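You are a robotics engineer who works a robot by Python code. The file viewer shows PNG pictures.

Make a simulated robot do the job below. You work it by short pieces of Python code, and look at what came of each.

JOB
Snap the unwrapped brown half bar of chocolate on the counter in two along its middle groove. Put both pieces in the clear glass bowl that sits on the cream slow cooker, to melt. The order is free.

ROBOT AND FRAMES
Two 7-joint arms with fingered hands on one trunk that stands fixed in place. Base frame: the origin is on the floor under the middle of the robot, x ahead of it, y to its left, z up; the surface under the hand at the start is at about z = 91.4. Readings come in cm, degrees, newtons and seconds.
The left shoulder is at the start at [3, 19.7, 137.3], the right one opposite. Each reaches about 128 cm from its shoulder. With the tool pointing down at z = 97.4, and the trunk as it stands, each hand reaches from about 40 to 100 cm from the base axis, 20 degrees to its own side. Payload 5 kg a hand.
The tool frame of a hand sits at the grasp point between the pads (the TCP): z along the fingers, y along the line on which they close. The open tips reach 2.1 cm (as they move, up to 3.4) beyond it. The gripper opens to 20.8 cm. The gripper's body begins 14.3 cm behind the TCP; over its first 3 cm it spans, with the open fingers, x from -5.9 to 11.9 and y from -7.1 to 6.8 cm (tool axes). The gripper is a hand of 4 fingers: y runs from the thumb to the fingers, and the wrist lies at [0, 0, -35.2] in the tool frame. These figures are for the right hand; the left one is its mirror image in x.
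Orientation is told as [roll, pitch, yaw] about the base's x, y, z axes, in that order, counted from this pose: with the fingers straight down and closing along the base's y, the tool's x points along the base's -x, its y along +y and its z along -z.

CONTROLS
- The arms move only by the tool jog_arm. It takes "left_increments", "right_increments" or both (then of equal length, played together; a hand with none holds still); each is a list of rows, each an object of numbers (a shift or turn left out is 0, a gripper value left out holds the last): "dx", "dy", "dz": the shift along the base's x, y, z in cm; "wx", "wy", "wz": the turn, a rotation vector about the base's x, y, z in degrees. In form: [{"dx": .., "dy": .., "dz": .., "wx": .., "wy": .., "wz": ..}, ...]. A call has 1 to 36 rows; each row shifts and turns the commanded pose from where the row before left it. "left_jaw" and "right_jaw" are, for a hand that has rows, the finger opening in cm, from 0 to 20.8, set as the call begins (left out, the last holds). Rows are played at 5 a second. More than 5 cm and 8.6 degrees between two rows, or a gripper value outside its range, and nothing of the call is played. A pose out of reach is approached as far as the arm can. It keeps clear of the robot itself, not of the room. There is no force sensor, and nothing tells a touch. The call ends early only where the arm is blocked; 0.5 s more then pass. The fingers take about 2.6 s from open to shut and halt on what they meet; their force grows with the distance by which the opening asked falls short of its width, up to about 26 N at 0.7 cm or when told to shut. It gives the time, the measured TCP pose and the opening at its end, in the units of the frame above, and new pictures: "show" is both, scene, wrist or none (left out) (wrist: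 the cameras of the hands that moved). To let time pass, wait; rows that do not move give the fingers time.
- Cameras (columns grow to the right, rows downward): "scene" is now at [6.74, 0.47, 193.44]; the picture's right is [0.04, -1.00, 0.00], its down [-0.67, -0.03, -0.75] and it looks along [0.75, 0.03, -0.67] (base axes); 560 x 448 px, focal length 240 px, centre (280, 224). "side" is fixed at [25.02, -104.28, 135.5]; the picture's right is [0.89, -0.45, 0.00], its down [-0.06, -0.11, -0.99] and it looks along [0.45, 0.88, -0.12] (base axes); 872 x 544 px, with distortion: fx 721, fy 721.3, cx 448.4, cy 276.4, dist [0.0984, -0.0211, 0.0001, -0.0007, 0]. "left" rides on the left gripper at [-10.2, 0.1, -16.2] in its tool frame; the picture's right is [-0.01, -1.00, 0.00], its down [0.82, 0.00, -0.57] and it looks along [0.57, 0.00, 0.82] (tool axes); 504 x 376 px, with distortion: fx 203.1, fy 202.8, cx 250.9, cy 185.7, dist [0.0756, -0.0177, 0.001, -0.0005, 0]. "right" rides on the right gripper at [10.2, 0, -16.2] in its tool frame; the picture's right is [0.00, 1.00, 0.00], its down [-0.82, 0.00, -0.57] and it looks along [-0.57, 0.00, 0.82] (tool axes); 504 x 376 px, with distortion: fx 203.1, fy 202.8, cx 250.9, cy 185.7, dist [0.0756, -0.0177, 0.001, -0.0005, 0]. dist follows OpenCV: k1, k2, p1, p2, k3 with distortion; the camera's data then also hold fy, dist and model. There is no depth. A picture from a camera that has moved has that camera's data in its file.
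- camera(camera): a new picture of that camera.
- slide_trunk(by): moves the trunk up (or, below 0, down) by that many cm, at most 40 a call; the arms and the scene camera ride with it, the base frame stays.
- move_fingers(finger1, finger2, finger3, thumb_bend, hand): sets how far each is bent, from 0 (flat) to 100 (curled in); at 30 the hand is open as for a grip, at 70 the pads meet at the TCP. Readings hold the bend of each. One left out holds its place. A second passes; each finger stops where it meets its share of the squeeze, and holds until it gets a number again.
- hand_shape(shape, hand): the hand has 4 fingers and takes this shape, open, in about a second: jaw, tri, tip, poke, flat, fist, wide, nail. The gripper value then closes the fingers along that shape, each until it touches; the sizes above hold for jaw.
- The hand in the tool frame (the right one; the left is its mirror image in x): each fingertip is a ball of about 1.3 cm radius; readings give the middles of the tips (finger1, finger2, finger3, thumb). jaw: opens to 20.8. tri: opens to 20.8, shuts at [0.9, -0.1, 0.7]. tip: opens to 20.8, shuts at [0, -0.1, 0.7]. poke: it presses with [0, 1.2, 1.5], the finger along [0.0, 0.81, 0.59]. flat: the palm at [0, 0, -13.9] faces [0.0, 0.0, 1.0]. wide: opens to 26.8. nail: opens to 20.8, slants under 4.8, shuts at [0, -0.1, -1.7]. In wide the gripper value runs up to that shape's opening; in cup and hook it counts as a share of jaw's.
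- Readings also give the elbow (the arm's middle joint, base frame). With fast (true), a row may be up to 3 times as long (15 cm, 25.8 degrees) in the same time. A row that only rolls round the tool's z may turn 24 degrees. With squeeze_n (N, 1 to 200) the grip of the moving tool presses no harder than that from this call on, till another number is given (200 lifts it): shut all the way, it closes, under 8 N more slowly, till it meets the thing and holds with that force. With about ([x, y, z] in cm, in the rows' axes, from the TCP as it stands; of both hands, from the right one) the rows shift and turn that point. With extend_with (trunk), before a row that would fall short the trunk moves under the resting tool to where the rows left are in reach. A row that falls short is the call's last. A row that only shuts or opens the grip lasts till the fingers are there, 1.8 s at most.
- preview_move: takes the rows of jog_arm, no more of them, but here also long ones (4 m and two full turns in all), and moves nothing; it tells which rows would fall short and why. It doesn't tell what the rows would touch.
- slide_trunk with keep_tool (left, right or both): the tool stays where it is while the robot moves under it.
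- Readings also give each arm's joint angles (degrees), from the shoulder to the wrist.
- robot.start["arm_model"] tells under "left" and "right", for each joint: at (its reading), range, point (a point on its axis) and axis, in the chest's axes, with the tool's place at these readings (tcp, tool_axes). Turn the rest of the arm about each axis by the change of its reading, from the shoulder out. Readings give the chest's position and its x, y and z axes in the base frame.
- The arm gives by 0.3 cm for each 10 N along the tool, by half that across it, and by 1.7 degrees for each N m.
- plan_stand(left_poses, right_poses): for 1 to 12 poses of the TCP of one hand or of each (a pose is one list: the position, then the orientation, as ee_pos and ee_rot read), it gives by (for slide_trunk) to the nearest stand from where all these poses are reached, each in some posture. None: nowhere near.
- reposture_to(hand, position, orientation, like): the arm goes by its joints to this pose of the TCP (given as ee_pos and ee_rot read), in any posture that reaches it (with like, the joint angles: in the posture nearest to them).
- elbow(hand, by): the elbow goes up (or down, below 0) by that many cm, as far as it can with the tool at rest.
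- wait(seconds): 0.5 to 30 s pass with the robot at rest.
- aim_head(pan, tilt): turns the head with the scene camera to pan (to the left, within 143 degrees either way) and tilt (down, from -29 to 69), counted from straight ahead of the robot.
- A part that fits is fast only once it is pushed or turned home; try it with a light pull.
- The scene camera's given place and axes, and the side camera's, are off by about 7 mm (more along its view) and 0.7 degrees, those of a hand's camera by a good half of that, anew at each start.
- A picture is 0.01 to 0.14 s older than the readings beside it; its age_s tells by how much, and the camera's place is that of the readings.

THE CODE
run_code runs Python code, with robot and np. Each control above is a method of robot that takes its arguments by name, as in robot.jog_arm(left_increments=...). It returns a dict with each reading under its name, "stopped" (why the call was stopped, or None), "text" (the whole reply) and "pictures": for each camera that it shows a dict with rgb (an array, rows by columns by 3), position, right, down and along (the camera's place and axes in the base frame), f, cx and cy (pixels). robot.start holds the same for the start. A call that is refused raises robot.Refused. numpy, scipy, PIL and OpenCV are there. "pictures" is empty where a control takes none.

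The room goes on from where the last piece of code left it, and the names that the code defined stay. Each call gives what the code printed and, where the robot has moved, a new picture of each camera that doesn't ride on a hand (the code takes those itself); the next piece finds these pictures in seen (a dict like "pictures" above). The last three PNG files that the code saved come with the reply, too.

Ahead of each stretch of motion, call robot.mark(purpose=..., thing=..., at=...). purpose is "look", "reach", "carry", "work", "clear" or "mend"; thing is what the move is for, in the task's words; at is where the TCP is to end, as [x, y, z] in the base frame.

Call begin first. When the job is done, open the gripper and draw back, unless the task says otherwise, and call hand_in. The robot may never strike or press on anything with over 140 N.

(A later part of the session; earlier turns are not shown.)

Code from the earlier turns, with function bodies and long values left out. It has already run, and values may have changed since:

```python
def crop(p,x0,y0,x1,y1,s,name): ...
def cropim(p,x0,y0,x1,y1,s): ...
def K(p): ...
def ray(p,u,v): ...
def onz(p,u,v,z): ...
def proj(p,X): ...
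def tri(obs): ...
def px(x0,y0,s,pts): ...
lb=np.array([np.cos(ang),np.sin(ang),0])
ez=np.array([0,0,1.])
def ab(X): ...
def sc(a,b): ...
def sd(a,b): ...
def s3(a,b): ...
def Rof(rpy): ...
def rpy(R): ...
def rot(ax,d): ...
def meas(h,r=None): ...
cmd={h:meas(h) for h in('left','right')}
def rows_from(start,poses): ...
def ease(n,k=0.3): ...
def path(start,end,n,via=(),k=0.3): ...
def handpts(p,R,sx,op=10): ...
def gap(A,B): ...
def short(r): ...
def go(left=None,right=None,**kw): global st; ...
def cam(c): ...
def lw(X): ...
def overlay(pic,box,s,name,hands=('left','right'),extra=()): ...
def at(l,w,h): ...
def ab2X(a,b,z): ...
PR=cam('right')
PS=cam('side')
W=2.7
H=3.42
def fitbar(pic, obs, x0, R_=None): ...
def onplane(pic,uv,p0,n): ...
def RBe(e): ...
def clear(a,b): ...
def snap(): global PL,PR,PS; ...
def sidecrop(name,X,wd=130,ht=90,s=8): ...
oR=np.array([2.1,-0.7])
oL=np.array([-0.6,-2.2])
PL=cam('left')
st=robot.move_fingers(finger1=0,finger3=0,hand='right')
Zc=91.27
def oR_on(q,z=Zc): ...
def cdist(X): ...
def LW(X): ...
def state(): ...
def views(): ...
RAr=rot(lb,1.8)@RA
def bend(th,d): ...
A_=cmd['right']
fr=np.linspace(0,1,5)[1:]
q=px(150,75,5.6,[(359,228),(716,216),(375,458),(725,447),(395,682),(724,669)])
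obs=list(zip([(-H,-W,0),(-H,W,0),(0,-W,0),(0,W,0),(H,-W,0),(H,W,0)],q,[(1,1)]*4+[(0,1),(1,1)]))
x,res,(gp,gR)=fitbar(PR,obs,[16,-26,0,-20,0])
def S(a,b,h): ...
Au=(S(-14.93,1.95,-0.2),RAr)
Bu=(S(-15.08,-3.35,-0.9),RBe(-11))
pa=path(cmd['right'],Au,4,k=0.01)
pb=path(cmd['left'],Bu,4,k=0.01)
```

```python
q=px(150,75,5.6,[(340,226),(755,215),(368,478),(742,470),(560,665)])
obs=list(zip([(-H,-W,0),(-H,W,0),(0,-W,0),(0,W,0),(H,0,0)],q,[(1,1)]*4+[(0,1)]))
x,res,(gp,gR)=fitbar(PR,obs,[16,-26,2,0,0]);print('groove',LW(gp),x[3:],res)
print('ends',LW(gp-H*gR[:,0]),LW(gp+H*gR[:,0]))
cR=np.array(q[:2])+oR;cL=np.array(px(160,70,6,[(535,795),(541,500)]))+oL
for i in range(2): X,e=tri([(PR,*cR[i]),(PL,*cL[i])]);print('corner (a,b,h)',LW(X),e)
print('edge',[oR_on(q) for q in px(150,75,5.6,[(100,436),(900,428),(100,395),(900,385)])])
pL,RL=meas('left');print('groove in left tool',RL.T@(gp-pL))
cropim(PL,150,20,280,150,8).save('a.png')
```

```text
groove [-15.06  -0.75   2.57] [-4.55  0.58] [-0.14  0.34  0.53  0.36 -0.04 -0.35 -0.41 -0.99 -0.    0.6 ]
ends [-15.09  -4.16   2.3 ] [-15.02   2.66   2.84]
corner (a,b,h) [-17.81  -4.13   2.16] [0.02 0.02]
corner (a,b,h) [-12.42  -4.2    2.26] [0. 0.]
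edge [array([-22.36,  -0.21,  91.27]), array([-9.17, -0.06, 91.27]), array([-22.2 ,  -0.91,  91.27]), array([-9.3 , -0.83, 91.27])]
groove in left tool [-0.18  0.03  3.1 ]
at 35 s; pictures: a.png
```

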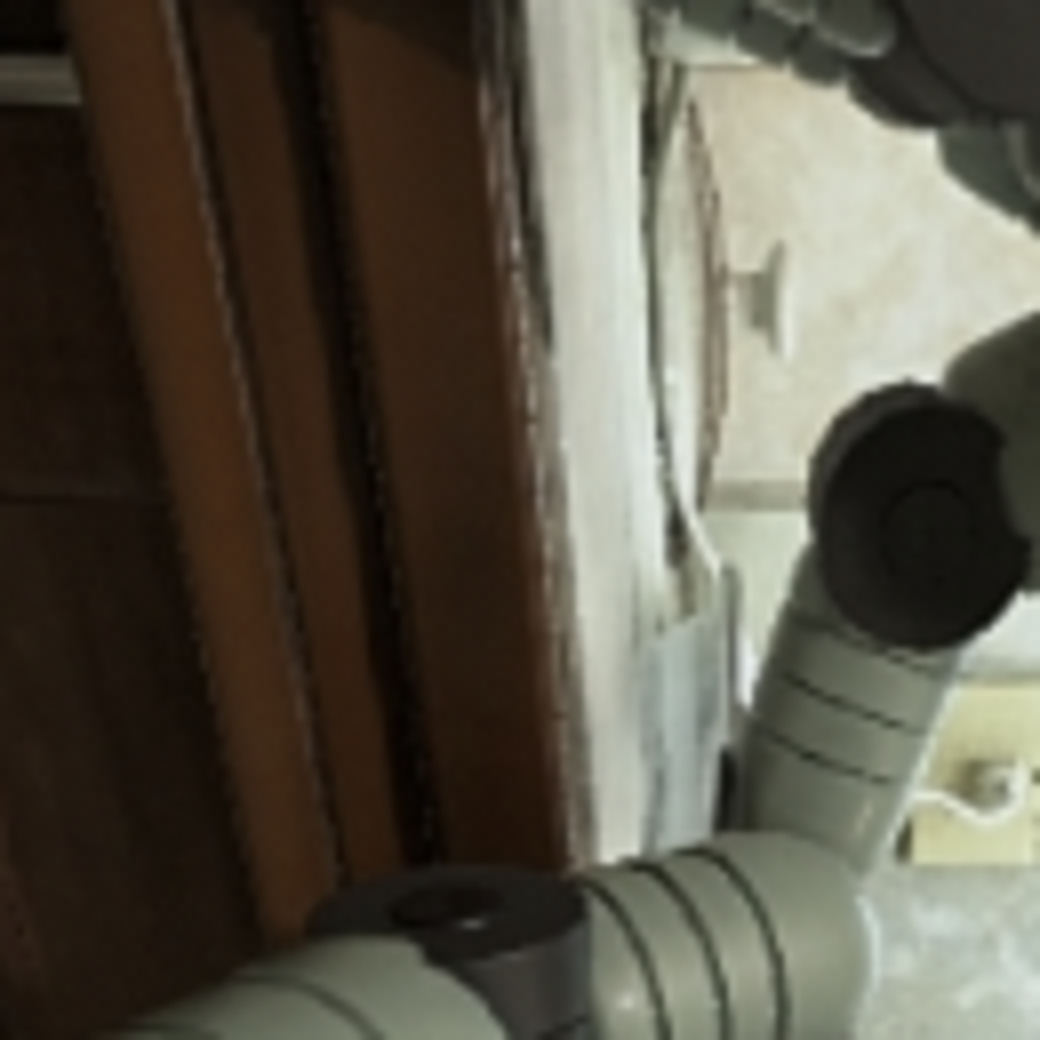

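```python
robot.mark(purpose='mend',thing='half bar of chocolate',at=[float(x) for x in S(-15.0,1.45,0.3)])
B4=(S(-15.08,-4.56,0.12),RBe(-2));A4=(S(-14.95,1.45,0.85),RAr)
pb=[cmd['left']]*2+path(cmd['left'],B4,5);pa=[(cmd['right'][0]+0.15*ez,RAr)]*4+path((cmd['right'][0]+0.15*ez,RAr),A4,3)
go(left=pb,right=pa,right_jaw=5.7)
state();views()
```

```text
stopped None
time_s 36.7
left_ee_pos [65.76, -3.58, 91.58]
left_ee_rot [-92.1, 0.1, 45.5]
left_grip_width 0.01
left_bend [73.0, 70.0, 73.0, 70.0]
left_fingertips [[-3.72, 0.32, 0.46], [0.0, 1.2, 0.82], [3.68, 0.18, 0.56], [-0.03, -1.56, 0.58]]
left_joint angles [41.0, 86.2, 14.1, 110.3, 104.5, 67.4, -34.1]
left_elbow [39.84, 48.35, 125.78]
right_ee_pos [70.01, -7.64, 92.35]
right_ee_rot [2.1, -0.2, -44.6]
right_grip_width 5.62
right_bend [21.0, 62.0, 22.0, 47.0]
right_fingertips [[3.74, 13.04, 0.44], [0.01, 4.15, -0.63], [-3.71, 13.11, 0.35], [0.0, -4.29, -1.02]]
right_joint angles [-11.9, 54.6, -7.6, 97.7, -25.1, 31.0, -16.3]
right_elbow [43.74, -20.59, 162.86]
left joints allow a turn about the tool's z of [170.0, -210.0]
right joints allow a turn about the tool's z of [250.0, -180.0]
chest position [0.52, 0.13, 137.08]
left err (l,w,z) [ 0.05 -0.09  0.19] rot [-0.14 -0.   -0.1 ]
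right err (l,w,z) [-0.09 -0.15  0.23] rot [ 0.07 -0.35 -0.2 ]
left [-15.17  -4.51   0.31] cmd [-15.08  -4.56   0.12] [[-11.45, -4.04, 0.0], [-15.17, -3.65, -0.86], [-18.85, -3.96, 0.16], [-15.14, -3.99, 1.89]]
right [-15.1    1.36   1.08] cmd [-14.95   1.45   0.85] [[-2.04, -2.33, 1.11], [-10.97, 1.36, 1.86], [-2.0, 5.12, 1.22], [-19.42, 1.34, 1.94]]
side box (348, 423, 478, 513) 8
at 37 s; pictures: scene, side, a.png, b.png, c.png
```

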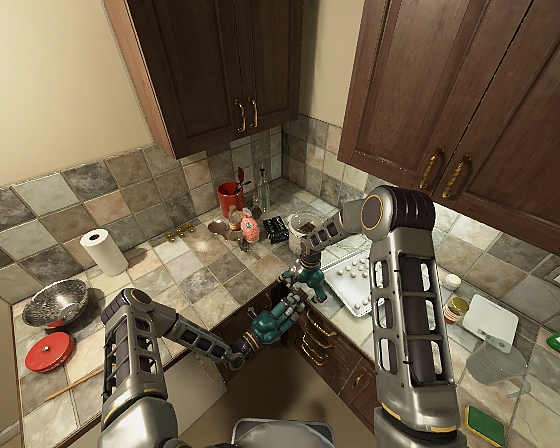

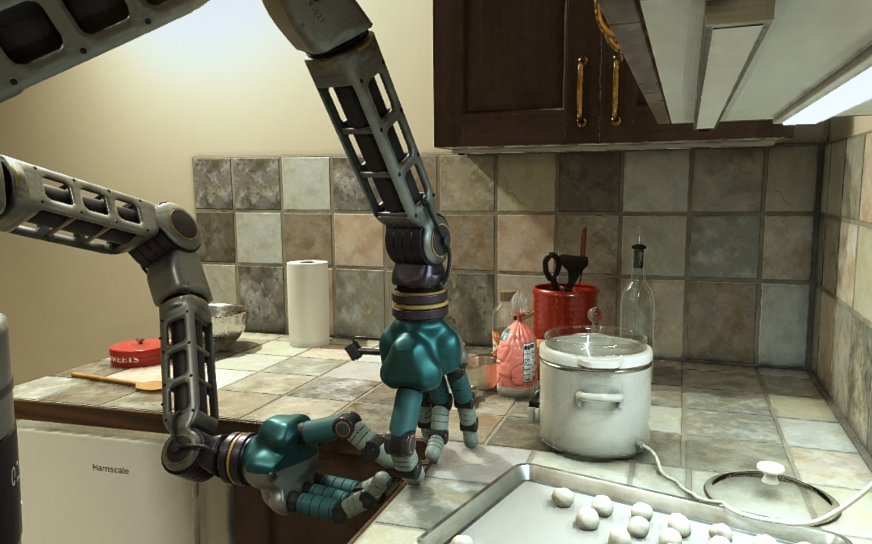

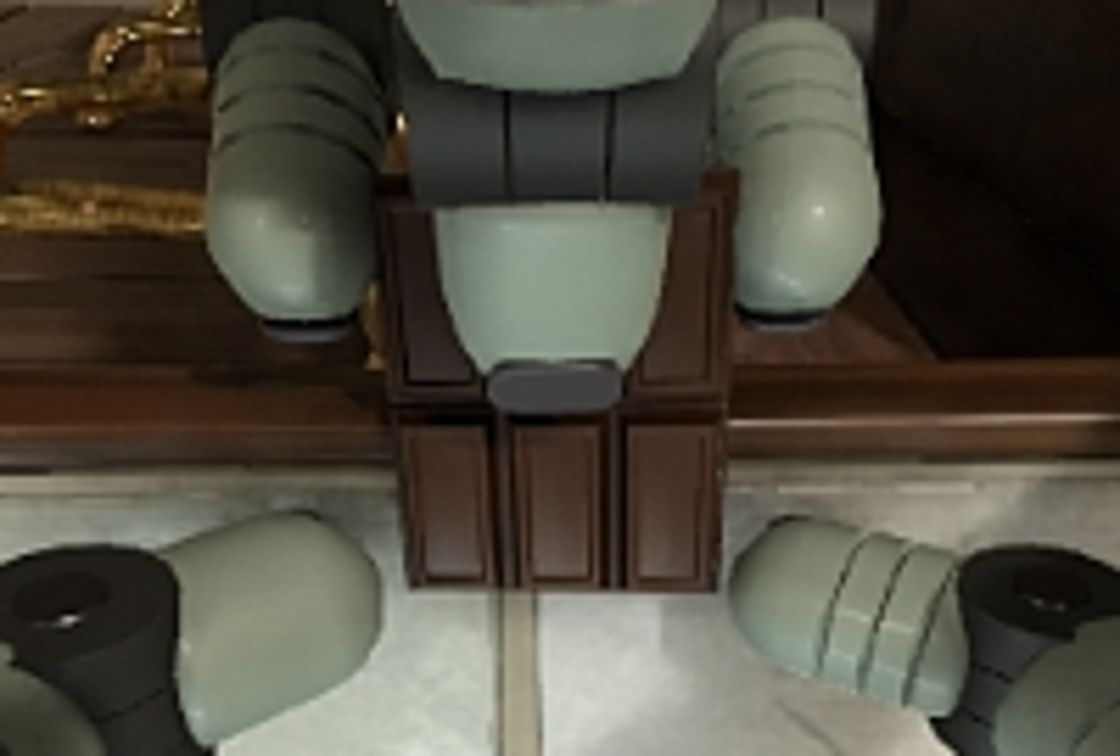

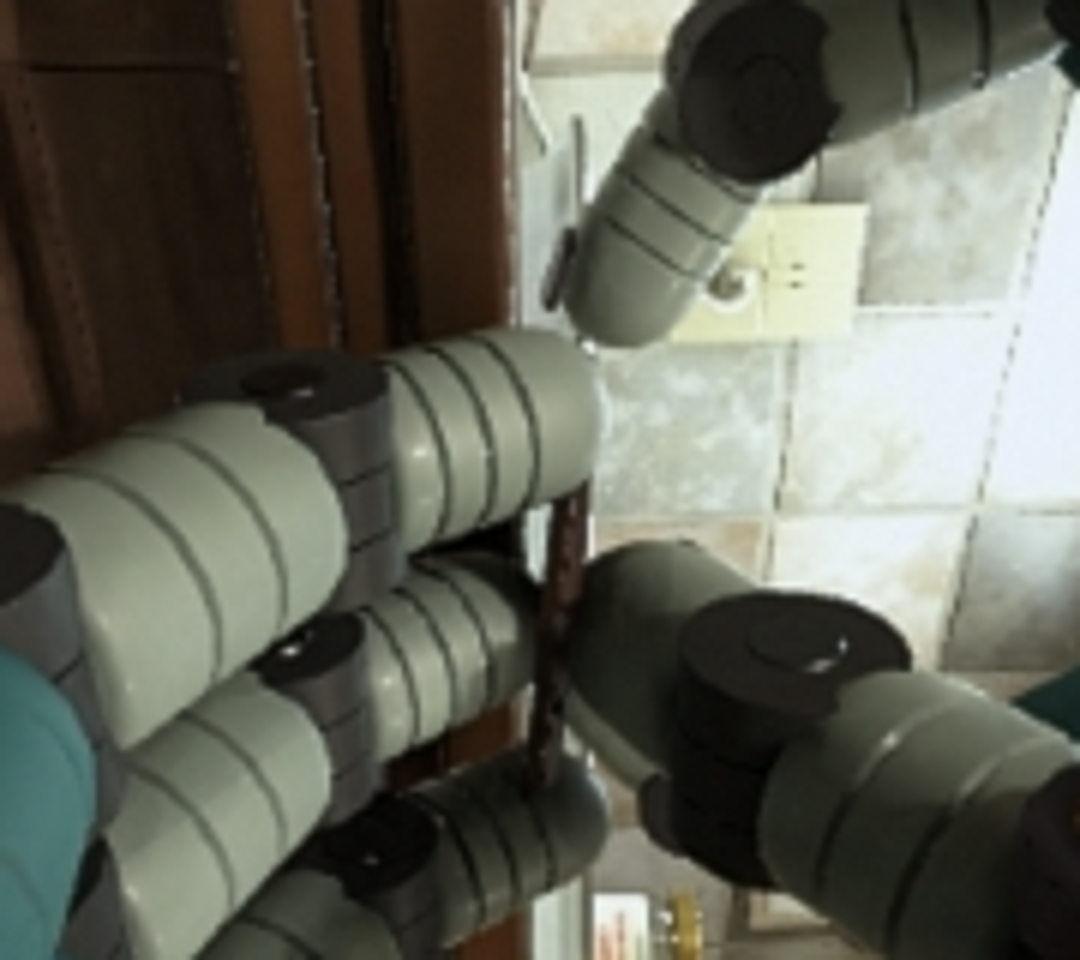

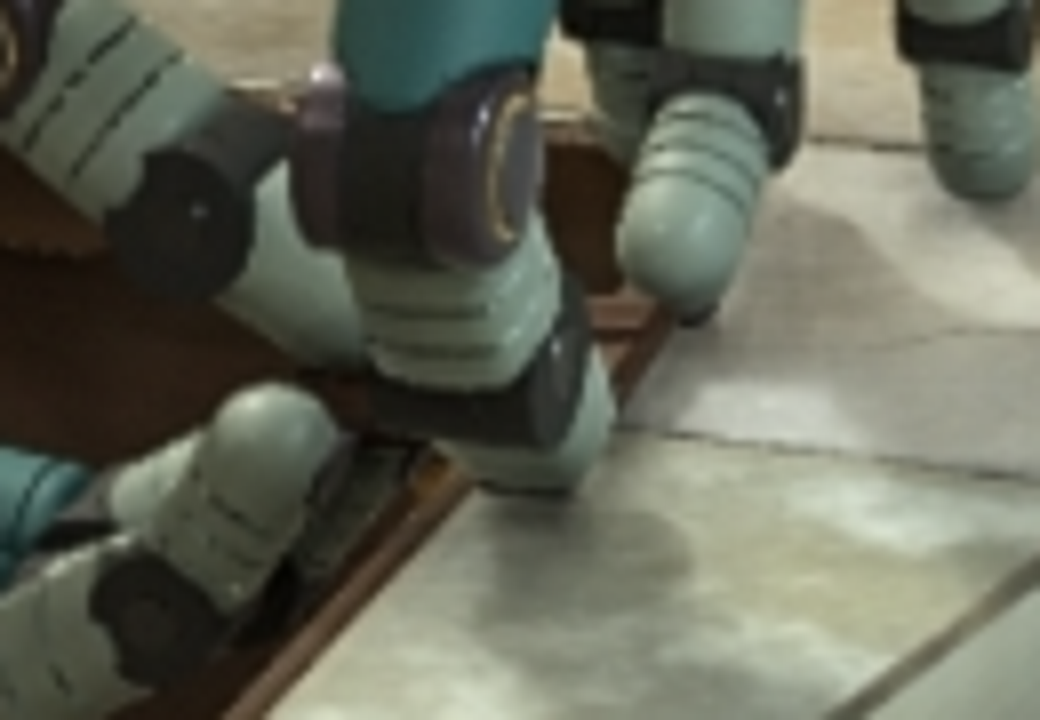

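```python
q=px(150,75,5.6,[(378,177),(738,169),(397,405),(728,401),(410,592),(720,591)])
obs=list(zip([(-H,-W,0),(-H,W,0),(0,-W,0),(0,W,0),(H,-W,0),(H,W,0)],q,[(1,1)]*6))
x,res,(gp,gR)=fitbar(PR,obs,[16,-26,2,0,0]);print('groove',LW(gp),x[3:],res)
print('ends',LW(gp-H*gR[:,0]),LW(gp+H*gR[:,0]))
cR=np.array(q[:2])+oR;cL=np.array(px(160,70,6,[(526,792),(553,500)]))+oL
for i in range(2): X,e=tri([(PR,*cR[i]),(PL,*cL[i])]);print('corner (a,b,h)',LW(X),e)
pR,RR=meas('right')
print('finger nail',LW(onplane(PL,np.array(px(160,70,6,[(548,310)])[0])+oL,pR,lb)))
cropim(PS,385,440,445,495,18).save('a.png')
```

```text
groove [-15.06  -1.24  -0.11] [-9.56 -0.11] [ 0.07 -0.11  0.41  0.25 -0.07 -0.02 -0.14 -0.58  0.22  0.86 -0.57 -0.37]
ends [-15.05  -4.62  -0.68] [-15.06   2.13   0.46]
corner (a,b,h) [-17.67  -4.73  -0.13] [0.03 0.03]
corner (a,b,h) [-12.44  -4.8    0.25] [0.13 0.13]
finger nail [-11.52   1.36   0.41]
at 37 s; pictures: a.png
```

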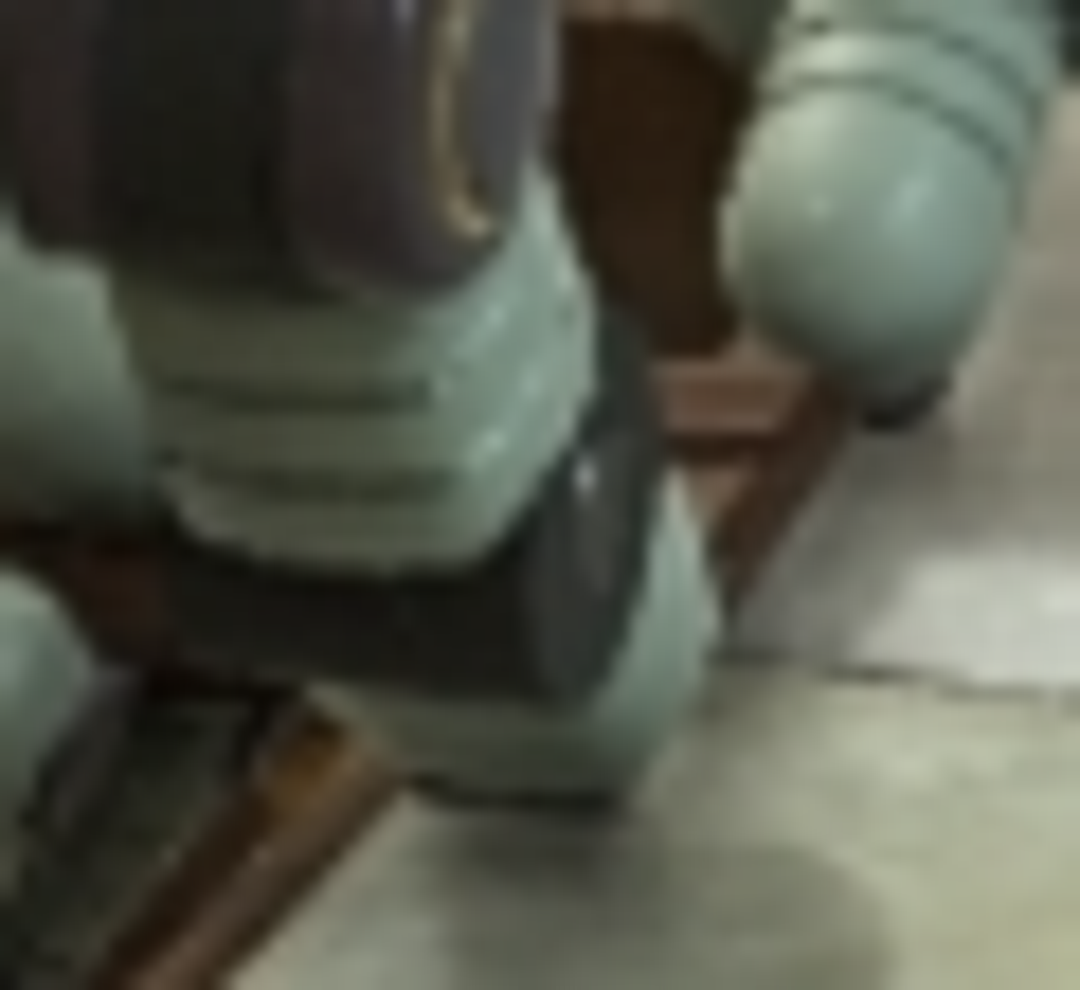

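```python
robot.mark(purpose='work',thing='half bar of chocolate',at=[float(x) for x in S(-15.0,1.45,0.3)])
A5=(S(-14.9,1.5,1.5),RAr)
go(right=[A5])
go(right=[A5,A5]+path(A5,(S(-14.9,1.5,-0.4),RAr),5),right_jaw=2.0)
state();views()
```

```text
stopped None
time_s 37.4
left_ee_pos [65.77, -3.58, 91.58]
left_ee_rot [-92.0, 0.1, 45.5]
left_grip_width 0.01
left_bend [73.0, 70.0, 73.0, 70.0]
left_fingertips [[-3.72, 0.32, 0.46], [0.0, 1.2, 0.82], [3.68, 0.18, 0.56], [-0.03, -1.56, 0.58]]
left_joint angles [41.0, 86.2, 14.1, 110.4, 104.6, 67.3, -34.1]
left_elbow [39.63, 48.06, 125.86]
right_ee_pos [70.17, -7.71, 92.85]
right_ee_rot [1.7, -0.1, -44.5]
right_grip_width 5.62
right_bend [17.0, 62.0, 19.0, 48.0]
right_fingertips [[3.71, 13.66, 0.05], [0.01, 4.15, -0.63], [-3.67, 13.53, 0.08], [-0.02, -4.39, -1.0]]
right_joint angles [-11.8, 54.3, -7.3, 97.2, -24.9, 32.2, -16.7]
right_elbow [43.55, -20.62, 163.06]
right joints allow a turn about the tool's z of [250.0, -180.0]
chest position [0.52, 0.13, 137.08]
left err (l,w,z) [ 0.05 -0.08  0.19] rot [-0.07  0.07 -0.1 ]
right err (l,w,z) [ 0.03 -0.14  0.08] rot [-0.14 -0.   -0.1 ]
stopped None
time_s 40.5
left_ee_pos [65.78, -3.57, 91.56]
left_ee_rot [-92.0, 0.2, 45.5]
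left_grip_width 0.01
left_bend [72.0, 70.0, 74.0, 70.0]
left_fingertips [[-3.74, 0.49, 0.58], [0.09, 1.09, 0.81], [3.71, -0.03, 0.36], [-0.01, -1.64, 0.66]]
left_joint angles [41.0, 86.3, 14.1, 110.3, 104.6, 67.3, -33.9]
left_elbow [39.86, 48.28, 125.54]
right_ee_pos [70.12, -7.74, 91.54]
right_ee_rot [1.5, 0.0, -44.5]
right_grip_width 2.17
right_bend [0.0, 72.0, 3.0, 57.0]
right_fingertips [[3.63, 16.44, -1.93], [-0.01, 2.23, -1.72], [-3.66, 15.78, -1.43], [0.02, -2.55, -2.06]]
right_joint angles [-11.6, 55.7, -7.5, 96.5, -25.1, 31.6, -16.6]
right_elbow [44.42, -20.25, 162.1]
right joints allow a turn about the tool's z of [250.0, -180.0]
chest position [0.59, 0.07, 137.04]
left err (l,w,z) [ 0.05 -0.07  0.17] rot [-0.14  0.14 -0.1 ]
right err (l,w,z) [ 0.01 -0.19  0.67] rot [-0.21  0.21 -0.1 ]
left [-15.15  -4.51   0.29] cmd [-15.08  -4.56   0.12] [[-11.41, -3.9, -0.19], [-15.24, -3.66, -0.77], [-18.86, -4.16, 0.35], [-15.13, -3.91, 1.95]]
right [-15.09   1.51   0.27] cmd [-14.9   1.5  -0.4] [[1.3, -2.09, 2.63], [-12.91, 1.52, 2.05], [0.64, 5.2, 2.11], [-17.7, 1.49, 2.26]]
side box (348, 423, 478, 513) 8
at 40 s; pictures: scene, side, a.png, b.png, c.png
```

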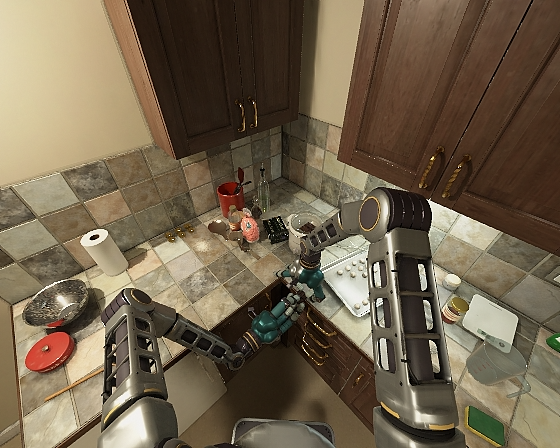

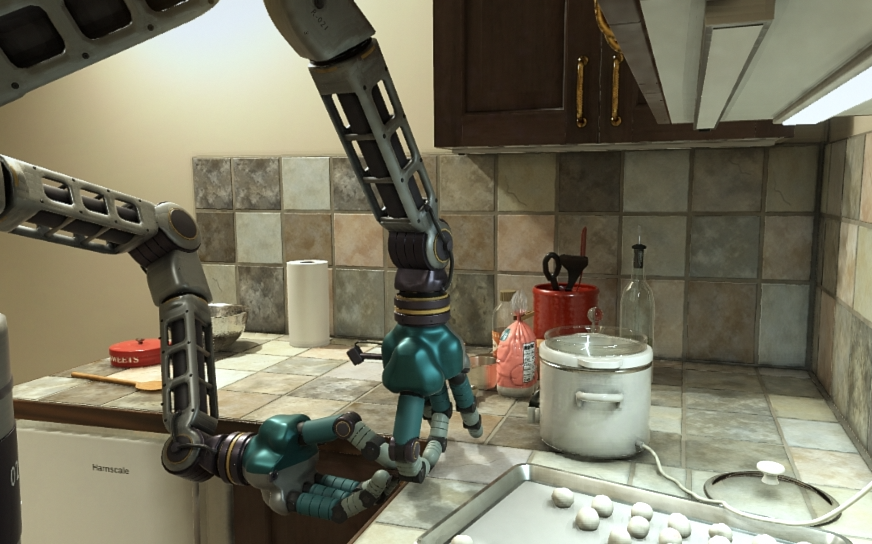

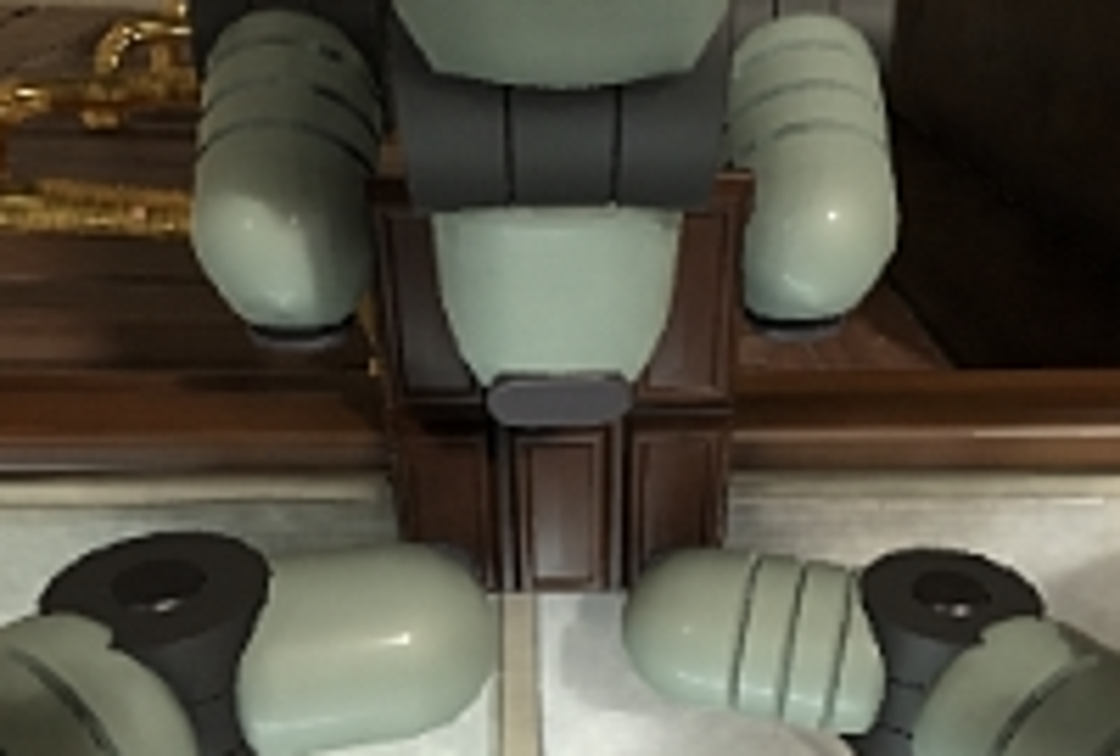

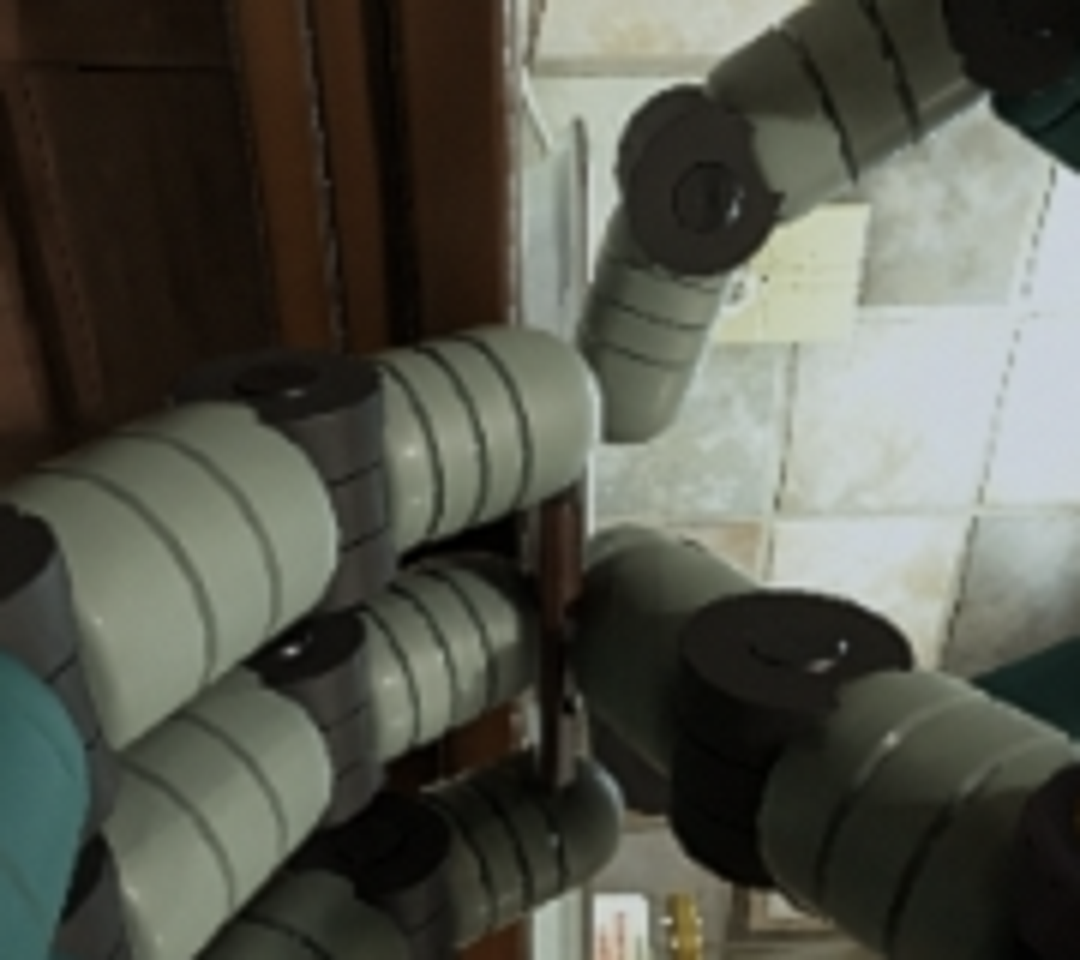

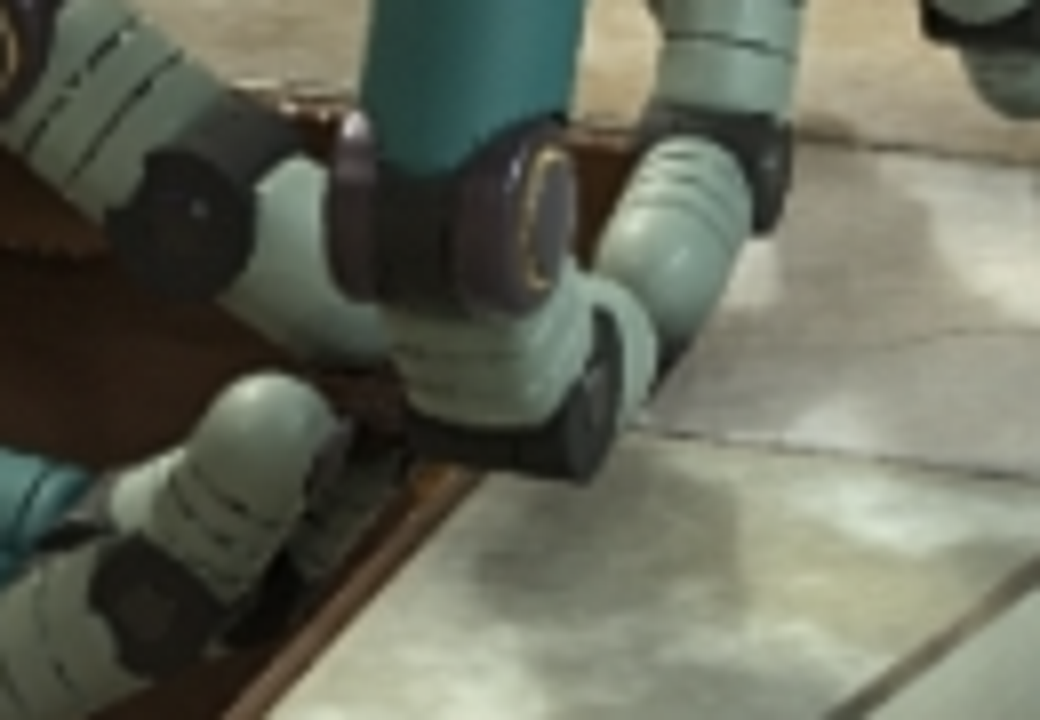

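```python
Bs=cmd['left'];As=cmd['right'];piv=S(-15.1,-0.95,0)
robot.mark(purpose='work',thing='half bar of chocolate',at=[float(x) for x in bend(9,2.0)[0]])
fr=np.linspace(0,1,9)[1:]
go(left=[bend(8*f,1.8*f) for f in fr],right=[(As[0]-0.9*min(1,1.4*f)*ez,As[1]) for f in fr])
state();views()
```

```text
stopped None
time_s 42.6
left_ee_pos [65.87, -3.68, 90.62]
left_ee_rot [-101.3, 0.3, 45.7]
left_grip_width 0.01
left_bend [73.0, 72.0, 74.0, 69.0]
left_fingertips [[-3.74, 0.17, 0.48], [-0.02, 0.71, 0.77], [3.72, -0.33, 0.35], [0.0, -2.13, 0.67]]
left_joint angles [42.2, 93.7, 13.8, 100.5, 95.9, 74.3, -29.4]
left_elbow [38.68, 46.46, 119.46]
right_ee_pos [70.26, -7.69, 91.82]
right_ee_rot [0.8, -0.3, -44.4]
right_grip_width 2.1
right_bend [0.0, 72.0, 1.0, 57.0]
right_fingertips [[3.63, 16.44, -1.93], [0.04, 2.22, -1.49], [-3.72, 16.02, -1.55], [-0.04, -2.6, -1.85]]
right_joint angles [-11.8, 56.3, -7.6, 95.4, -25.1, 32.8, -16.6]
right_elbow [44.43, -19.98, 161.67]
left joints allow a turn about the tool's z of [160.0, -200.0]
right joints allow a turn about the tool's z of [250.0, -180.0]
chest position [0.05, 0.17, 137.18]
left err (l,w,z) [-0.08 -0.08  1.52] rot [-1.12 -0.72  0.1 ]
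right err (l,w,z) [ 0.08 -0.06  1.85] rot [-0.92  0.49 -0.  ]
left [-15.16  -4.37  -0.65] cmd [-15.08  -4.29  -2.17] [[-11.42, -3.87, -0.74], [-15.15, -3.47, -1.2], [-18.88, -4.08, -0.24], [-15.15, -4.13, 1.57]]
right [-14.96   1.58   0.55] cmd [-14.9   1.5  -1.3] [[1.45, -2.07, 2.69], [-12.76, 1.53, 2.07], [1.04, 5.29, 2.34], [-17.58, 1.61, 2.36]]
side box (348, 423, 478, 513) 8
at 43 s; pictures: scene, side, a.png, b.png, c.png
```

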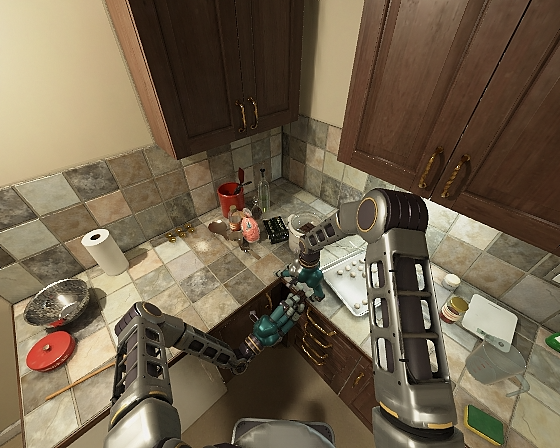

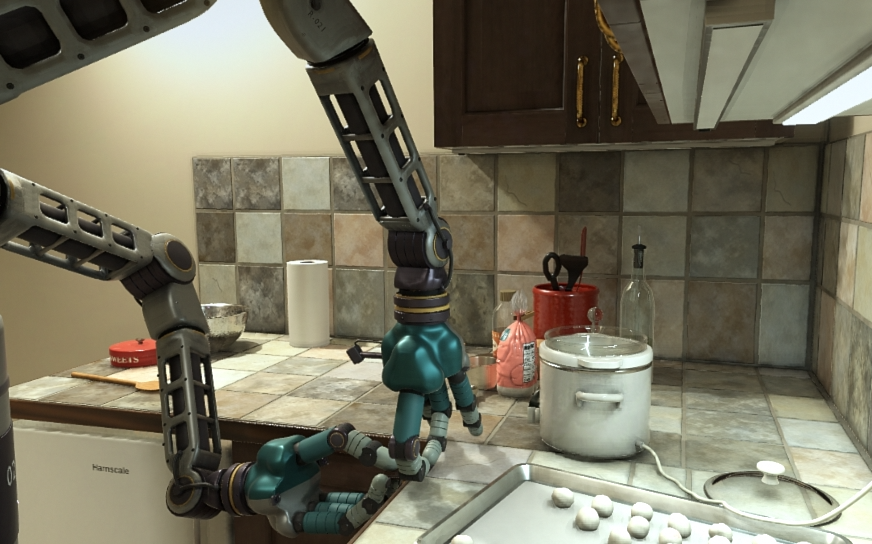

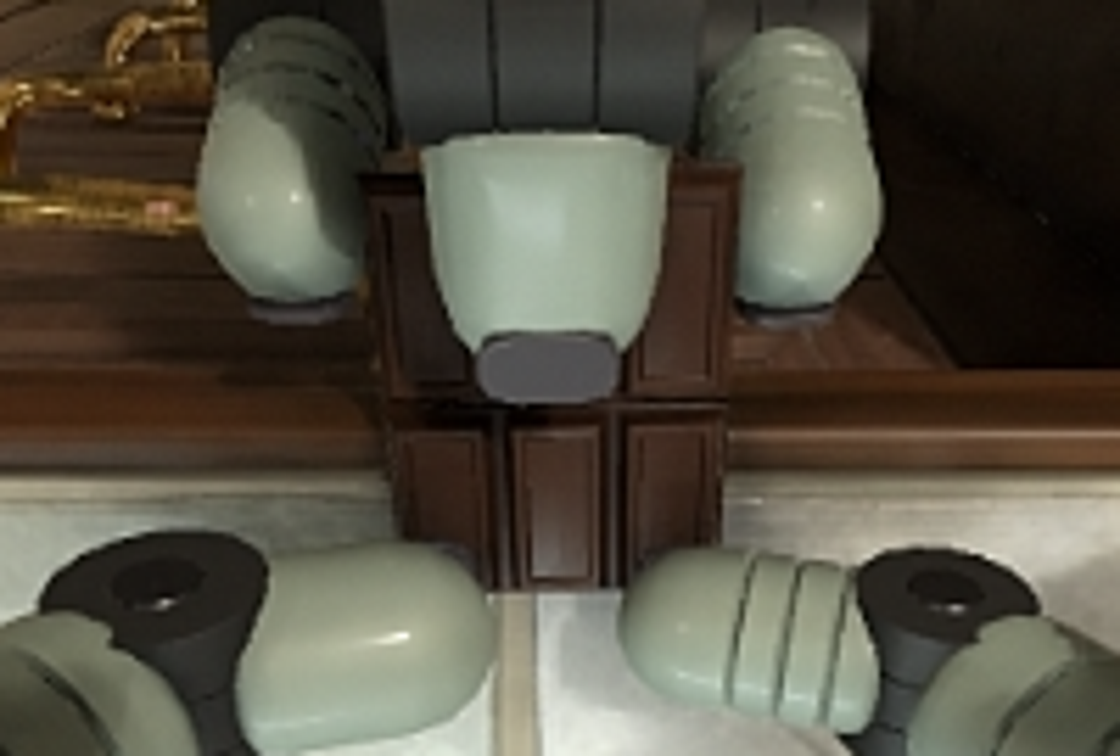

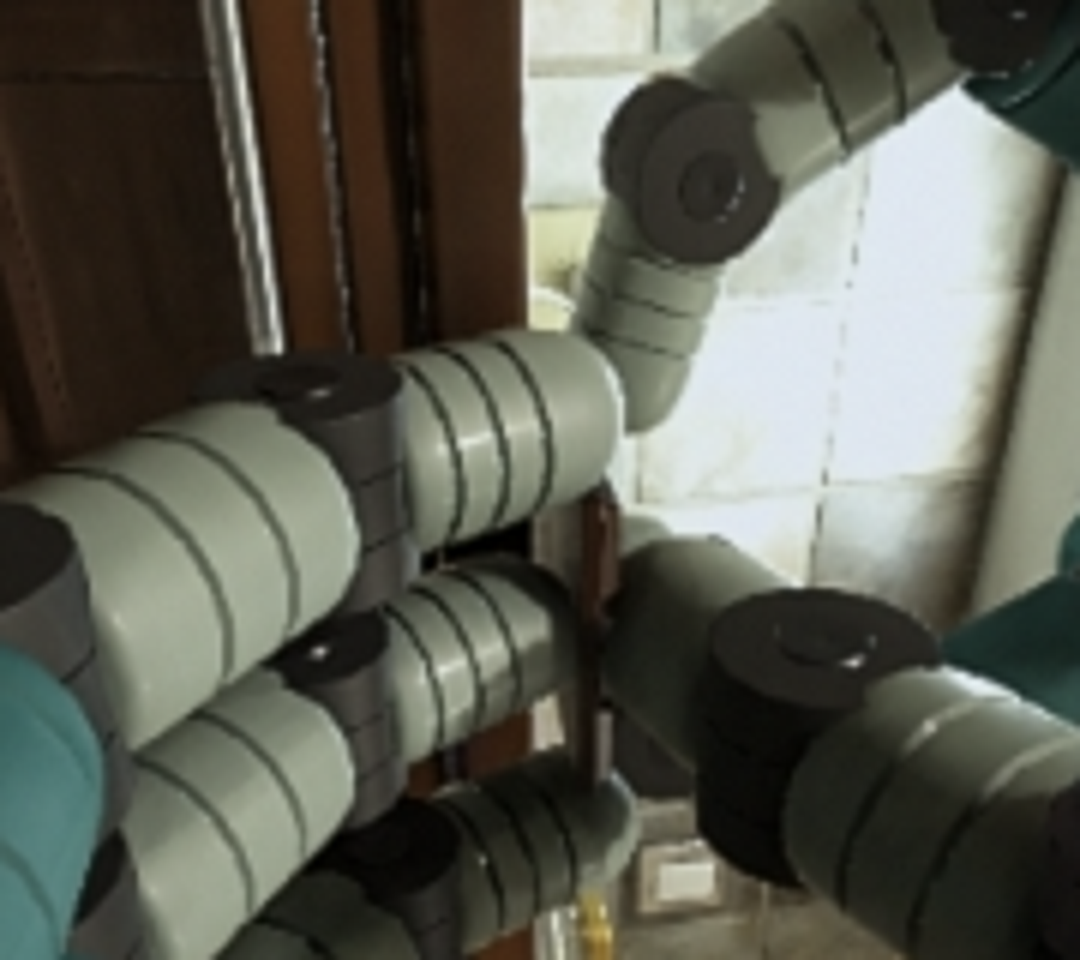

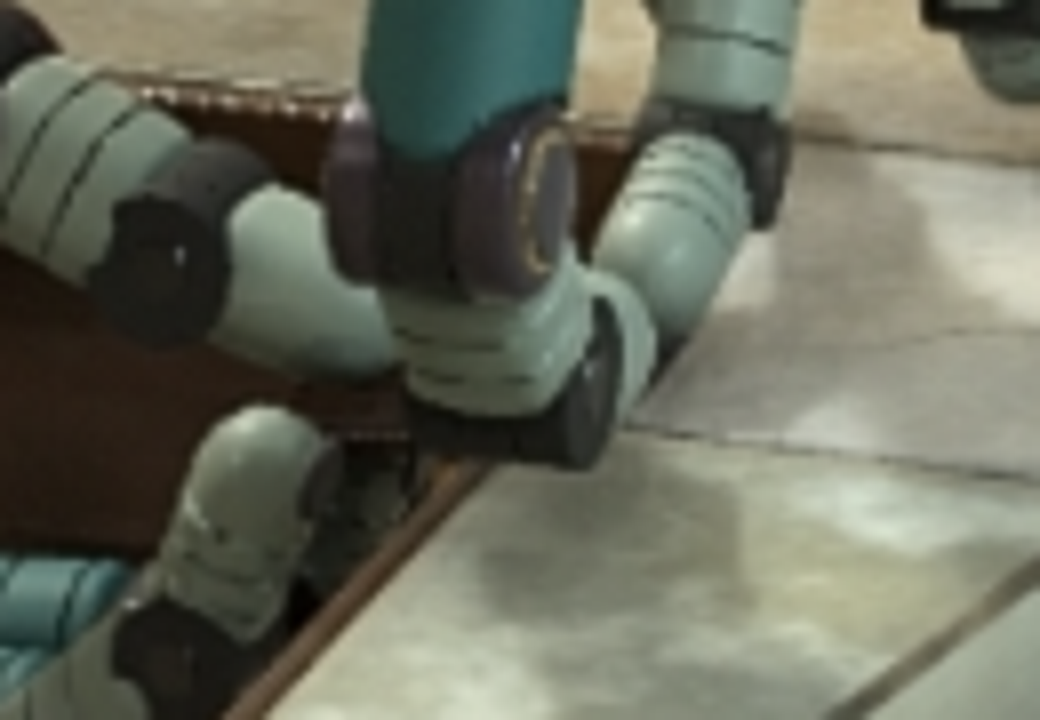

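```python
A_=cmd['right']
fr=np.linspace(0,1,5)[1:]
go(left=[bend(8+1*f,1.8+0.8*f) for f in fr],right=[(A_[0]-0.4*min(1,1.4*f)*ez,A_[1]) for f in fr])
print(st['chest axes'])
state();views()
```

```text
stopped None
time_s 43.7
left_ee_pos [65.79, -3.73, 89.93]
left_ee_rot [-102.7, 0.0, 46.0]
left_grip_width 0.12
left_bend [74.0, 73.0, 74.0, 68.0]
left_fingertips [[-3.74, -0.07, 0.46], [0.02, 0.32, 0.49], [3.77, -0.15, 0.27], [-0.01, -2.6, 0.73]]
left_joint angles [42.3, 95.4, 13.6, 98.2, 94.8, 75.4, -28.7]
left_elbow [38.62, 45.68, 118.52]
right_ee_pos [70.14, -7.82, 91.87]
right_ee_rot [0.7, -0.6, -44.3]
right_grip_width 2.1
right_bend [0.0, 72.0, 1.0, 57.0]
right_fingertips [[3.63, 16.44, -1.93], [0.04, 2.22, -1.49], [-3.72, 16.02, -1.55], [-0.04, -2.6, -1.85]]
right_joint angles [-11.9, 56.5, -7.7, 95.1, -25.1, 33.1, -16.5]
right_elbow [44.55, -19.99, 161.65]
left joints allow a turn about the tool's z of [140.0, -200.0]
right joints allow a turn about the tool's z of [250.0, -180.0]
chest position [-0.05, 0.24, 137.16]
left err (l,w,z) [-0.26 -0.18  1.67] rot [-1.19 -1.22  0.4 ]
right err (l,w,z) [ 0.08 -0.24  2.3 ] rot [-1.21  0.34  0.09]
[[1.0, 0.0001, 0.0013], [-0.0001, 1.0, -0.0017], [-0.0013, 0.0017, 1.0]]
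left [-15.26  -4.39  -1.34] cmd [-15.08  -4.13  -3.01] [[-11.51, -3.98, -1.17], [-15.27, -3.84, -1.54], [-19.02, -4.13, -1.13], [-15.25, -4.25, 1.36]]
right [-15.14   1.58   0.6 ] cmd [-14.9   1.5  -1.7] [[1.27, -2.1, 2.69], [-12.93, 1.52, 2.12], [0.87, 5.25, 2.38], [-17.76, 1.61, 2.42]]
side box (348, 423, 478, 513) 8
at 44 s; pictures: scene, side, a.png, b.png, c.png
```

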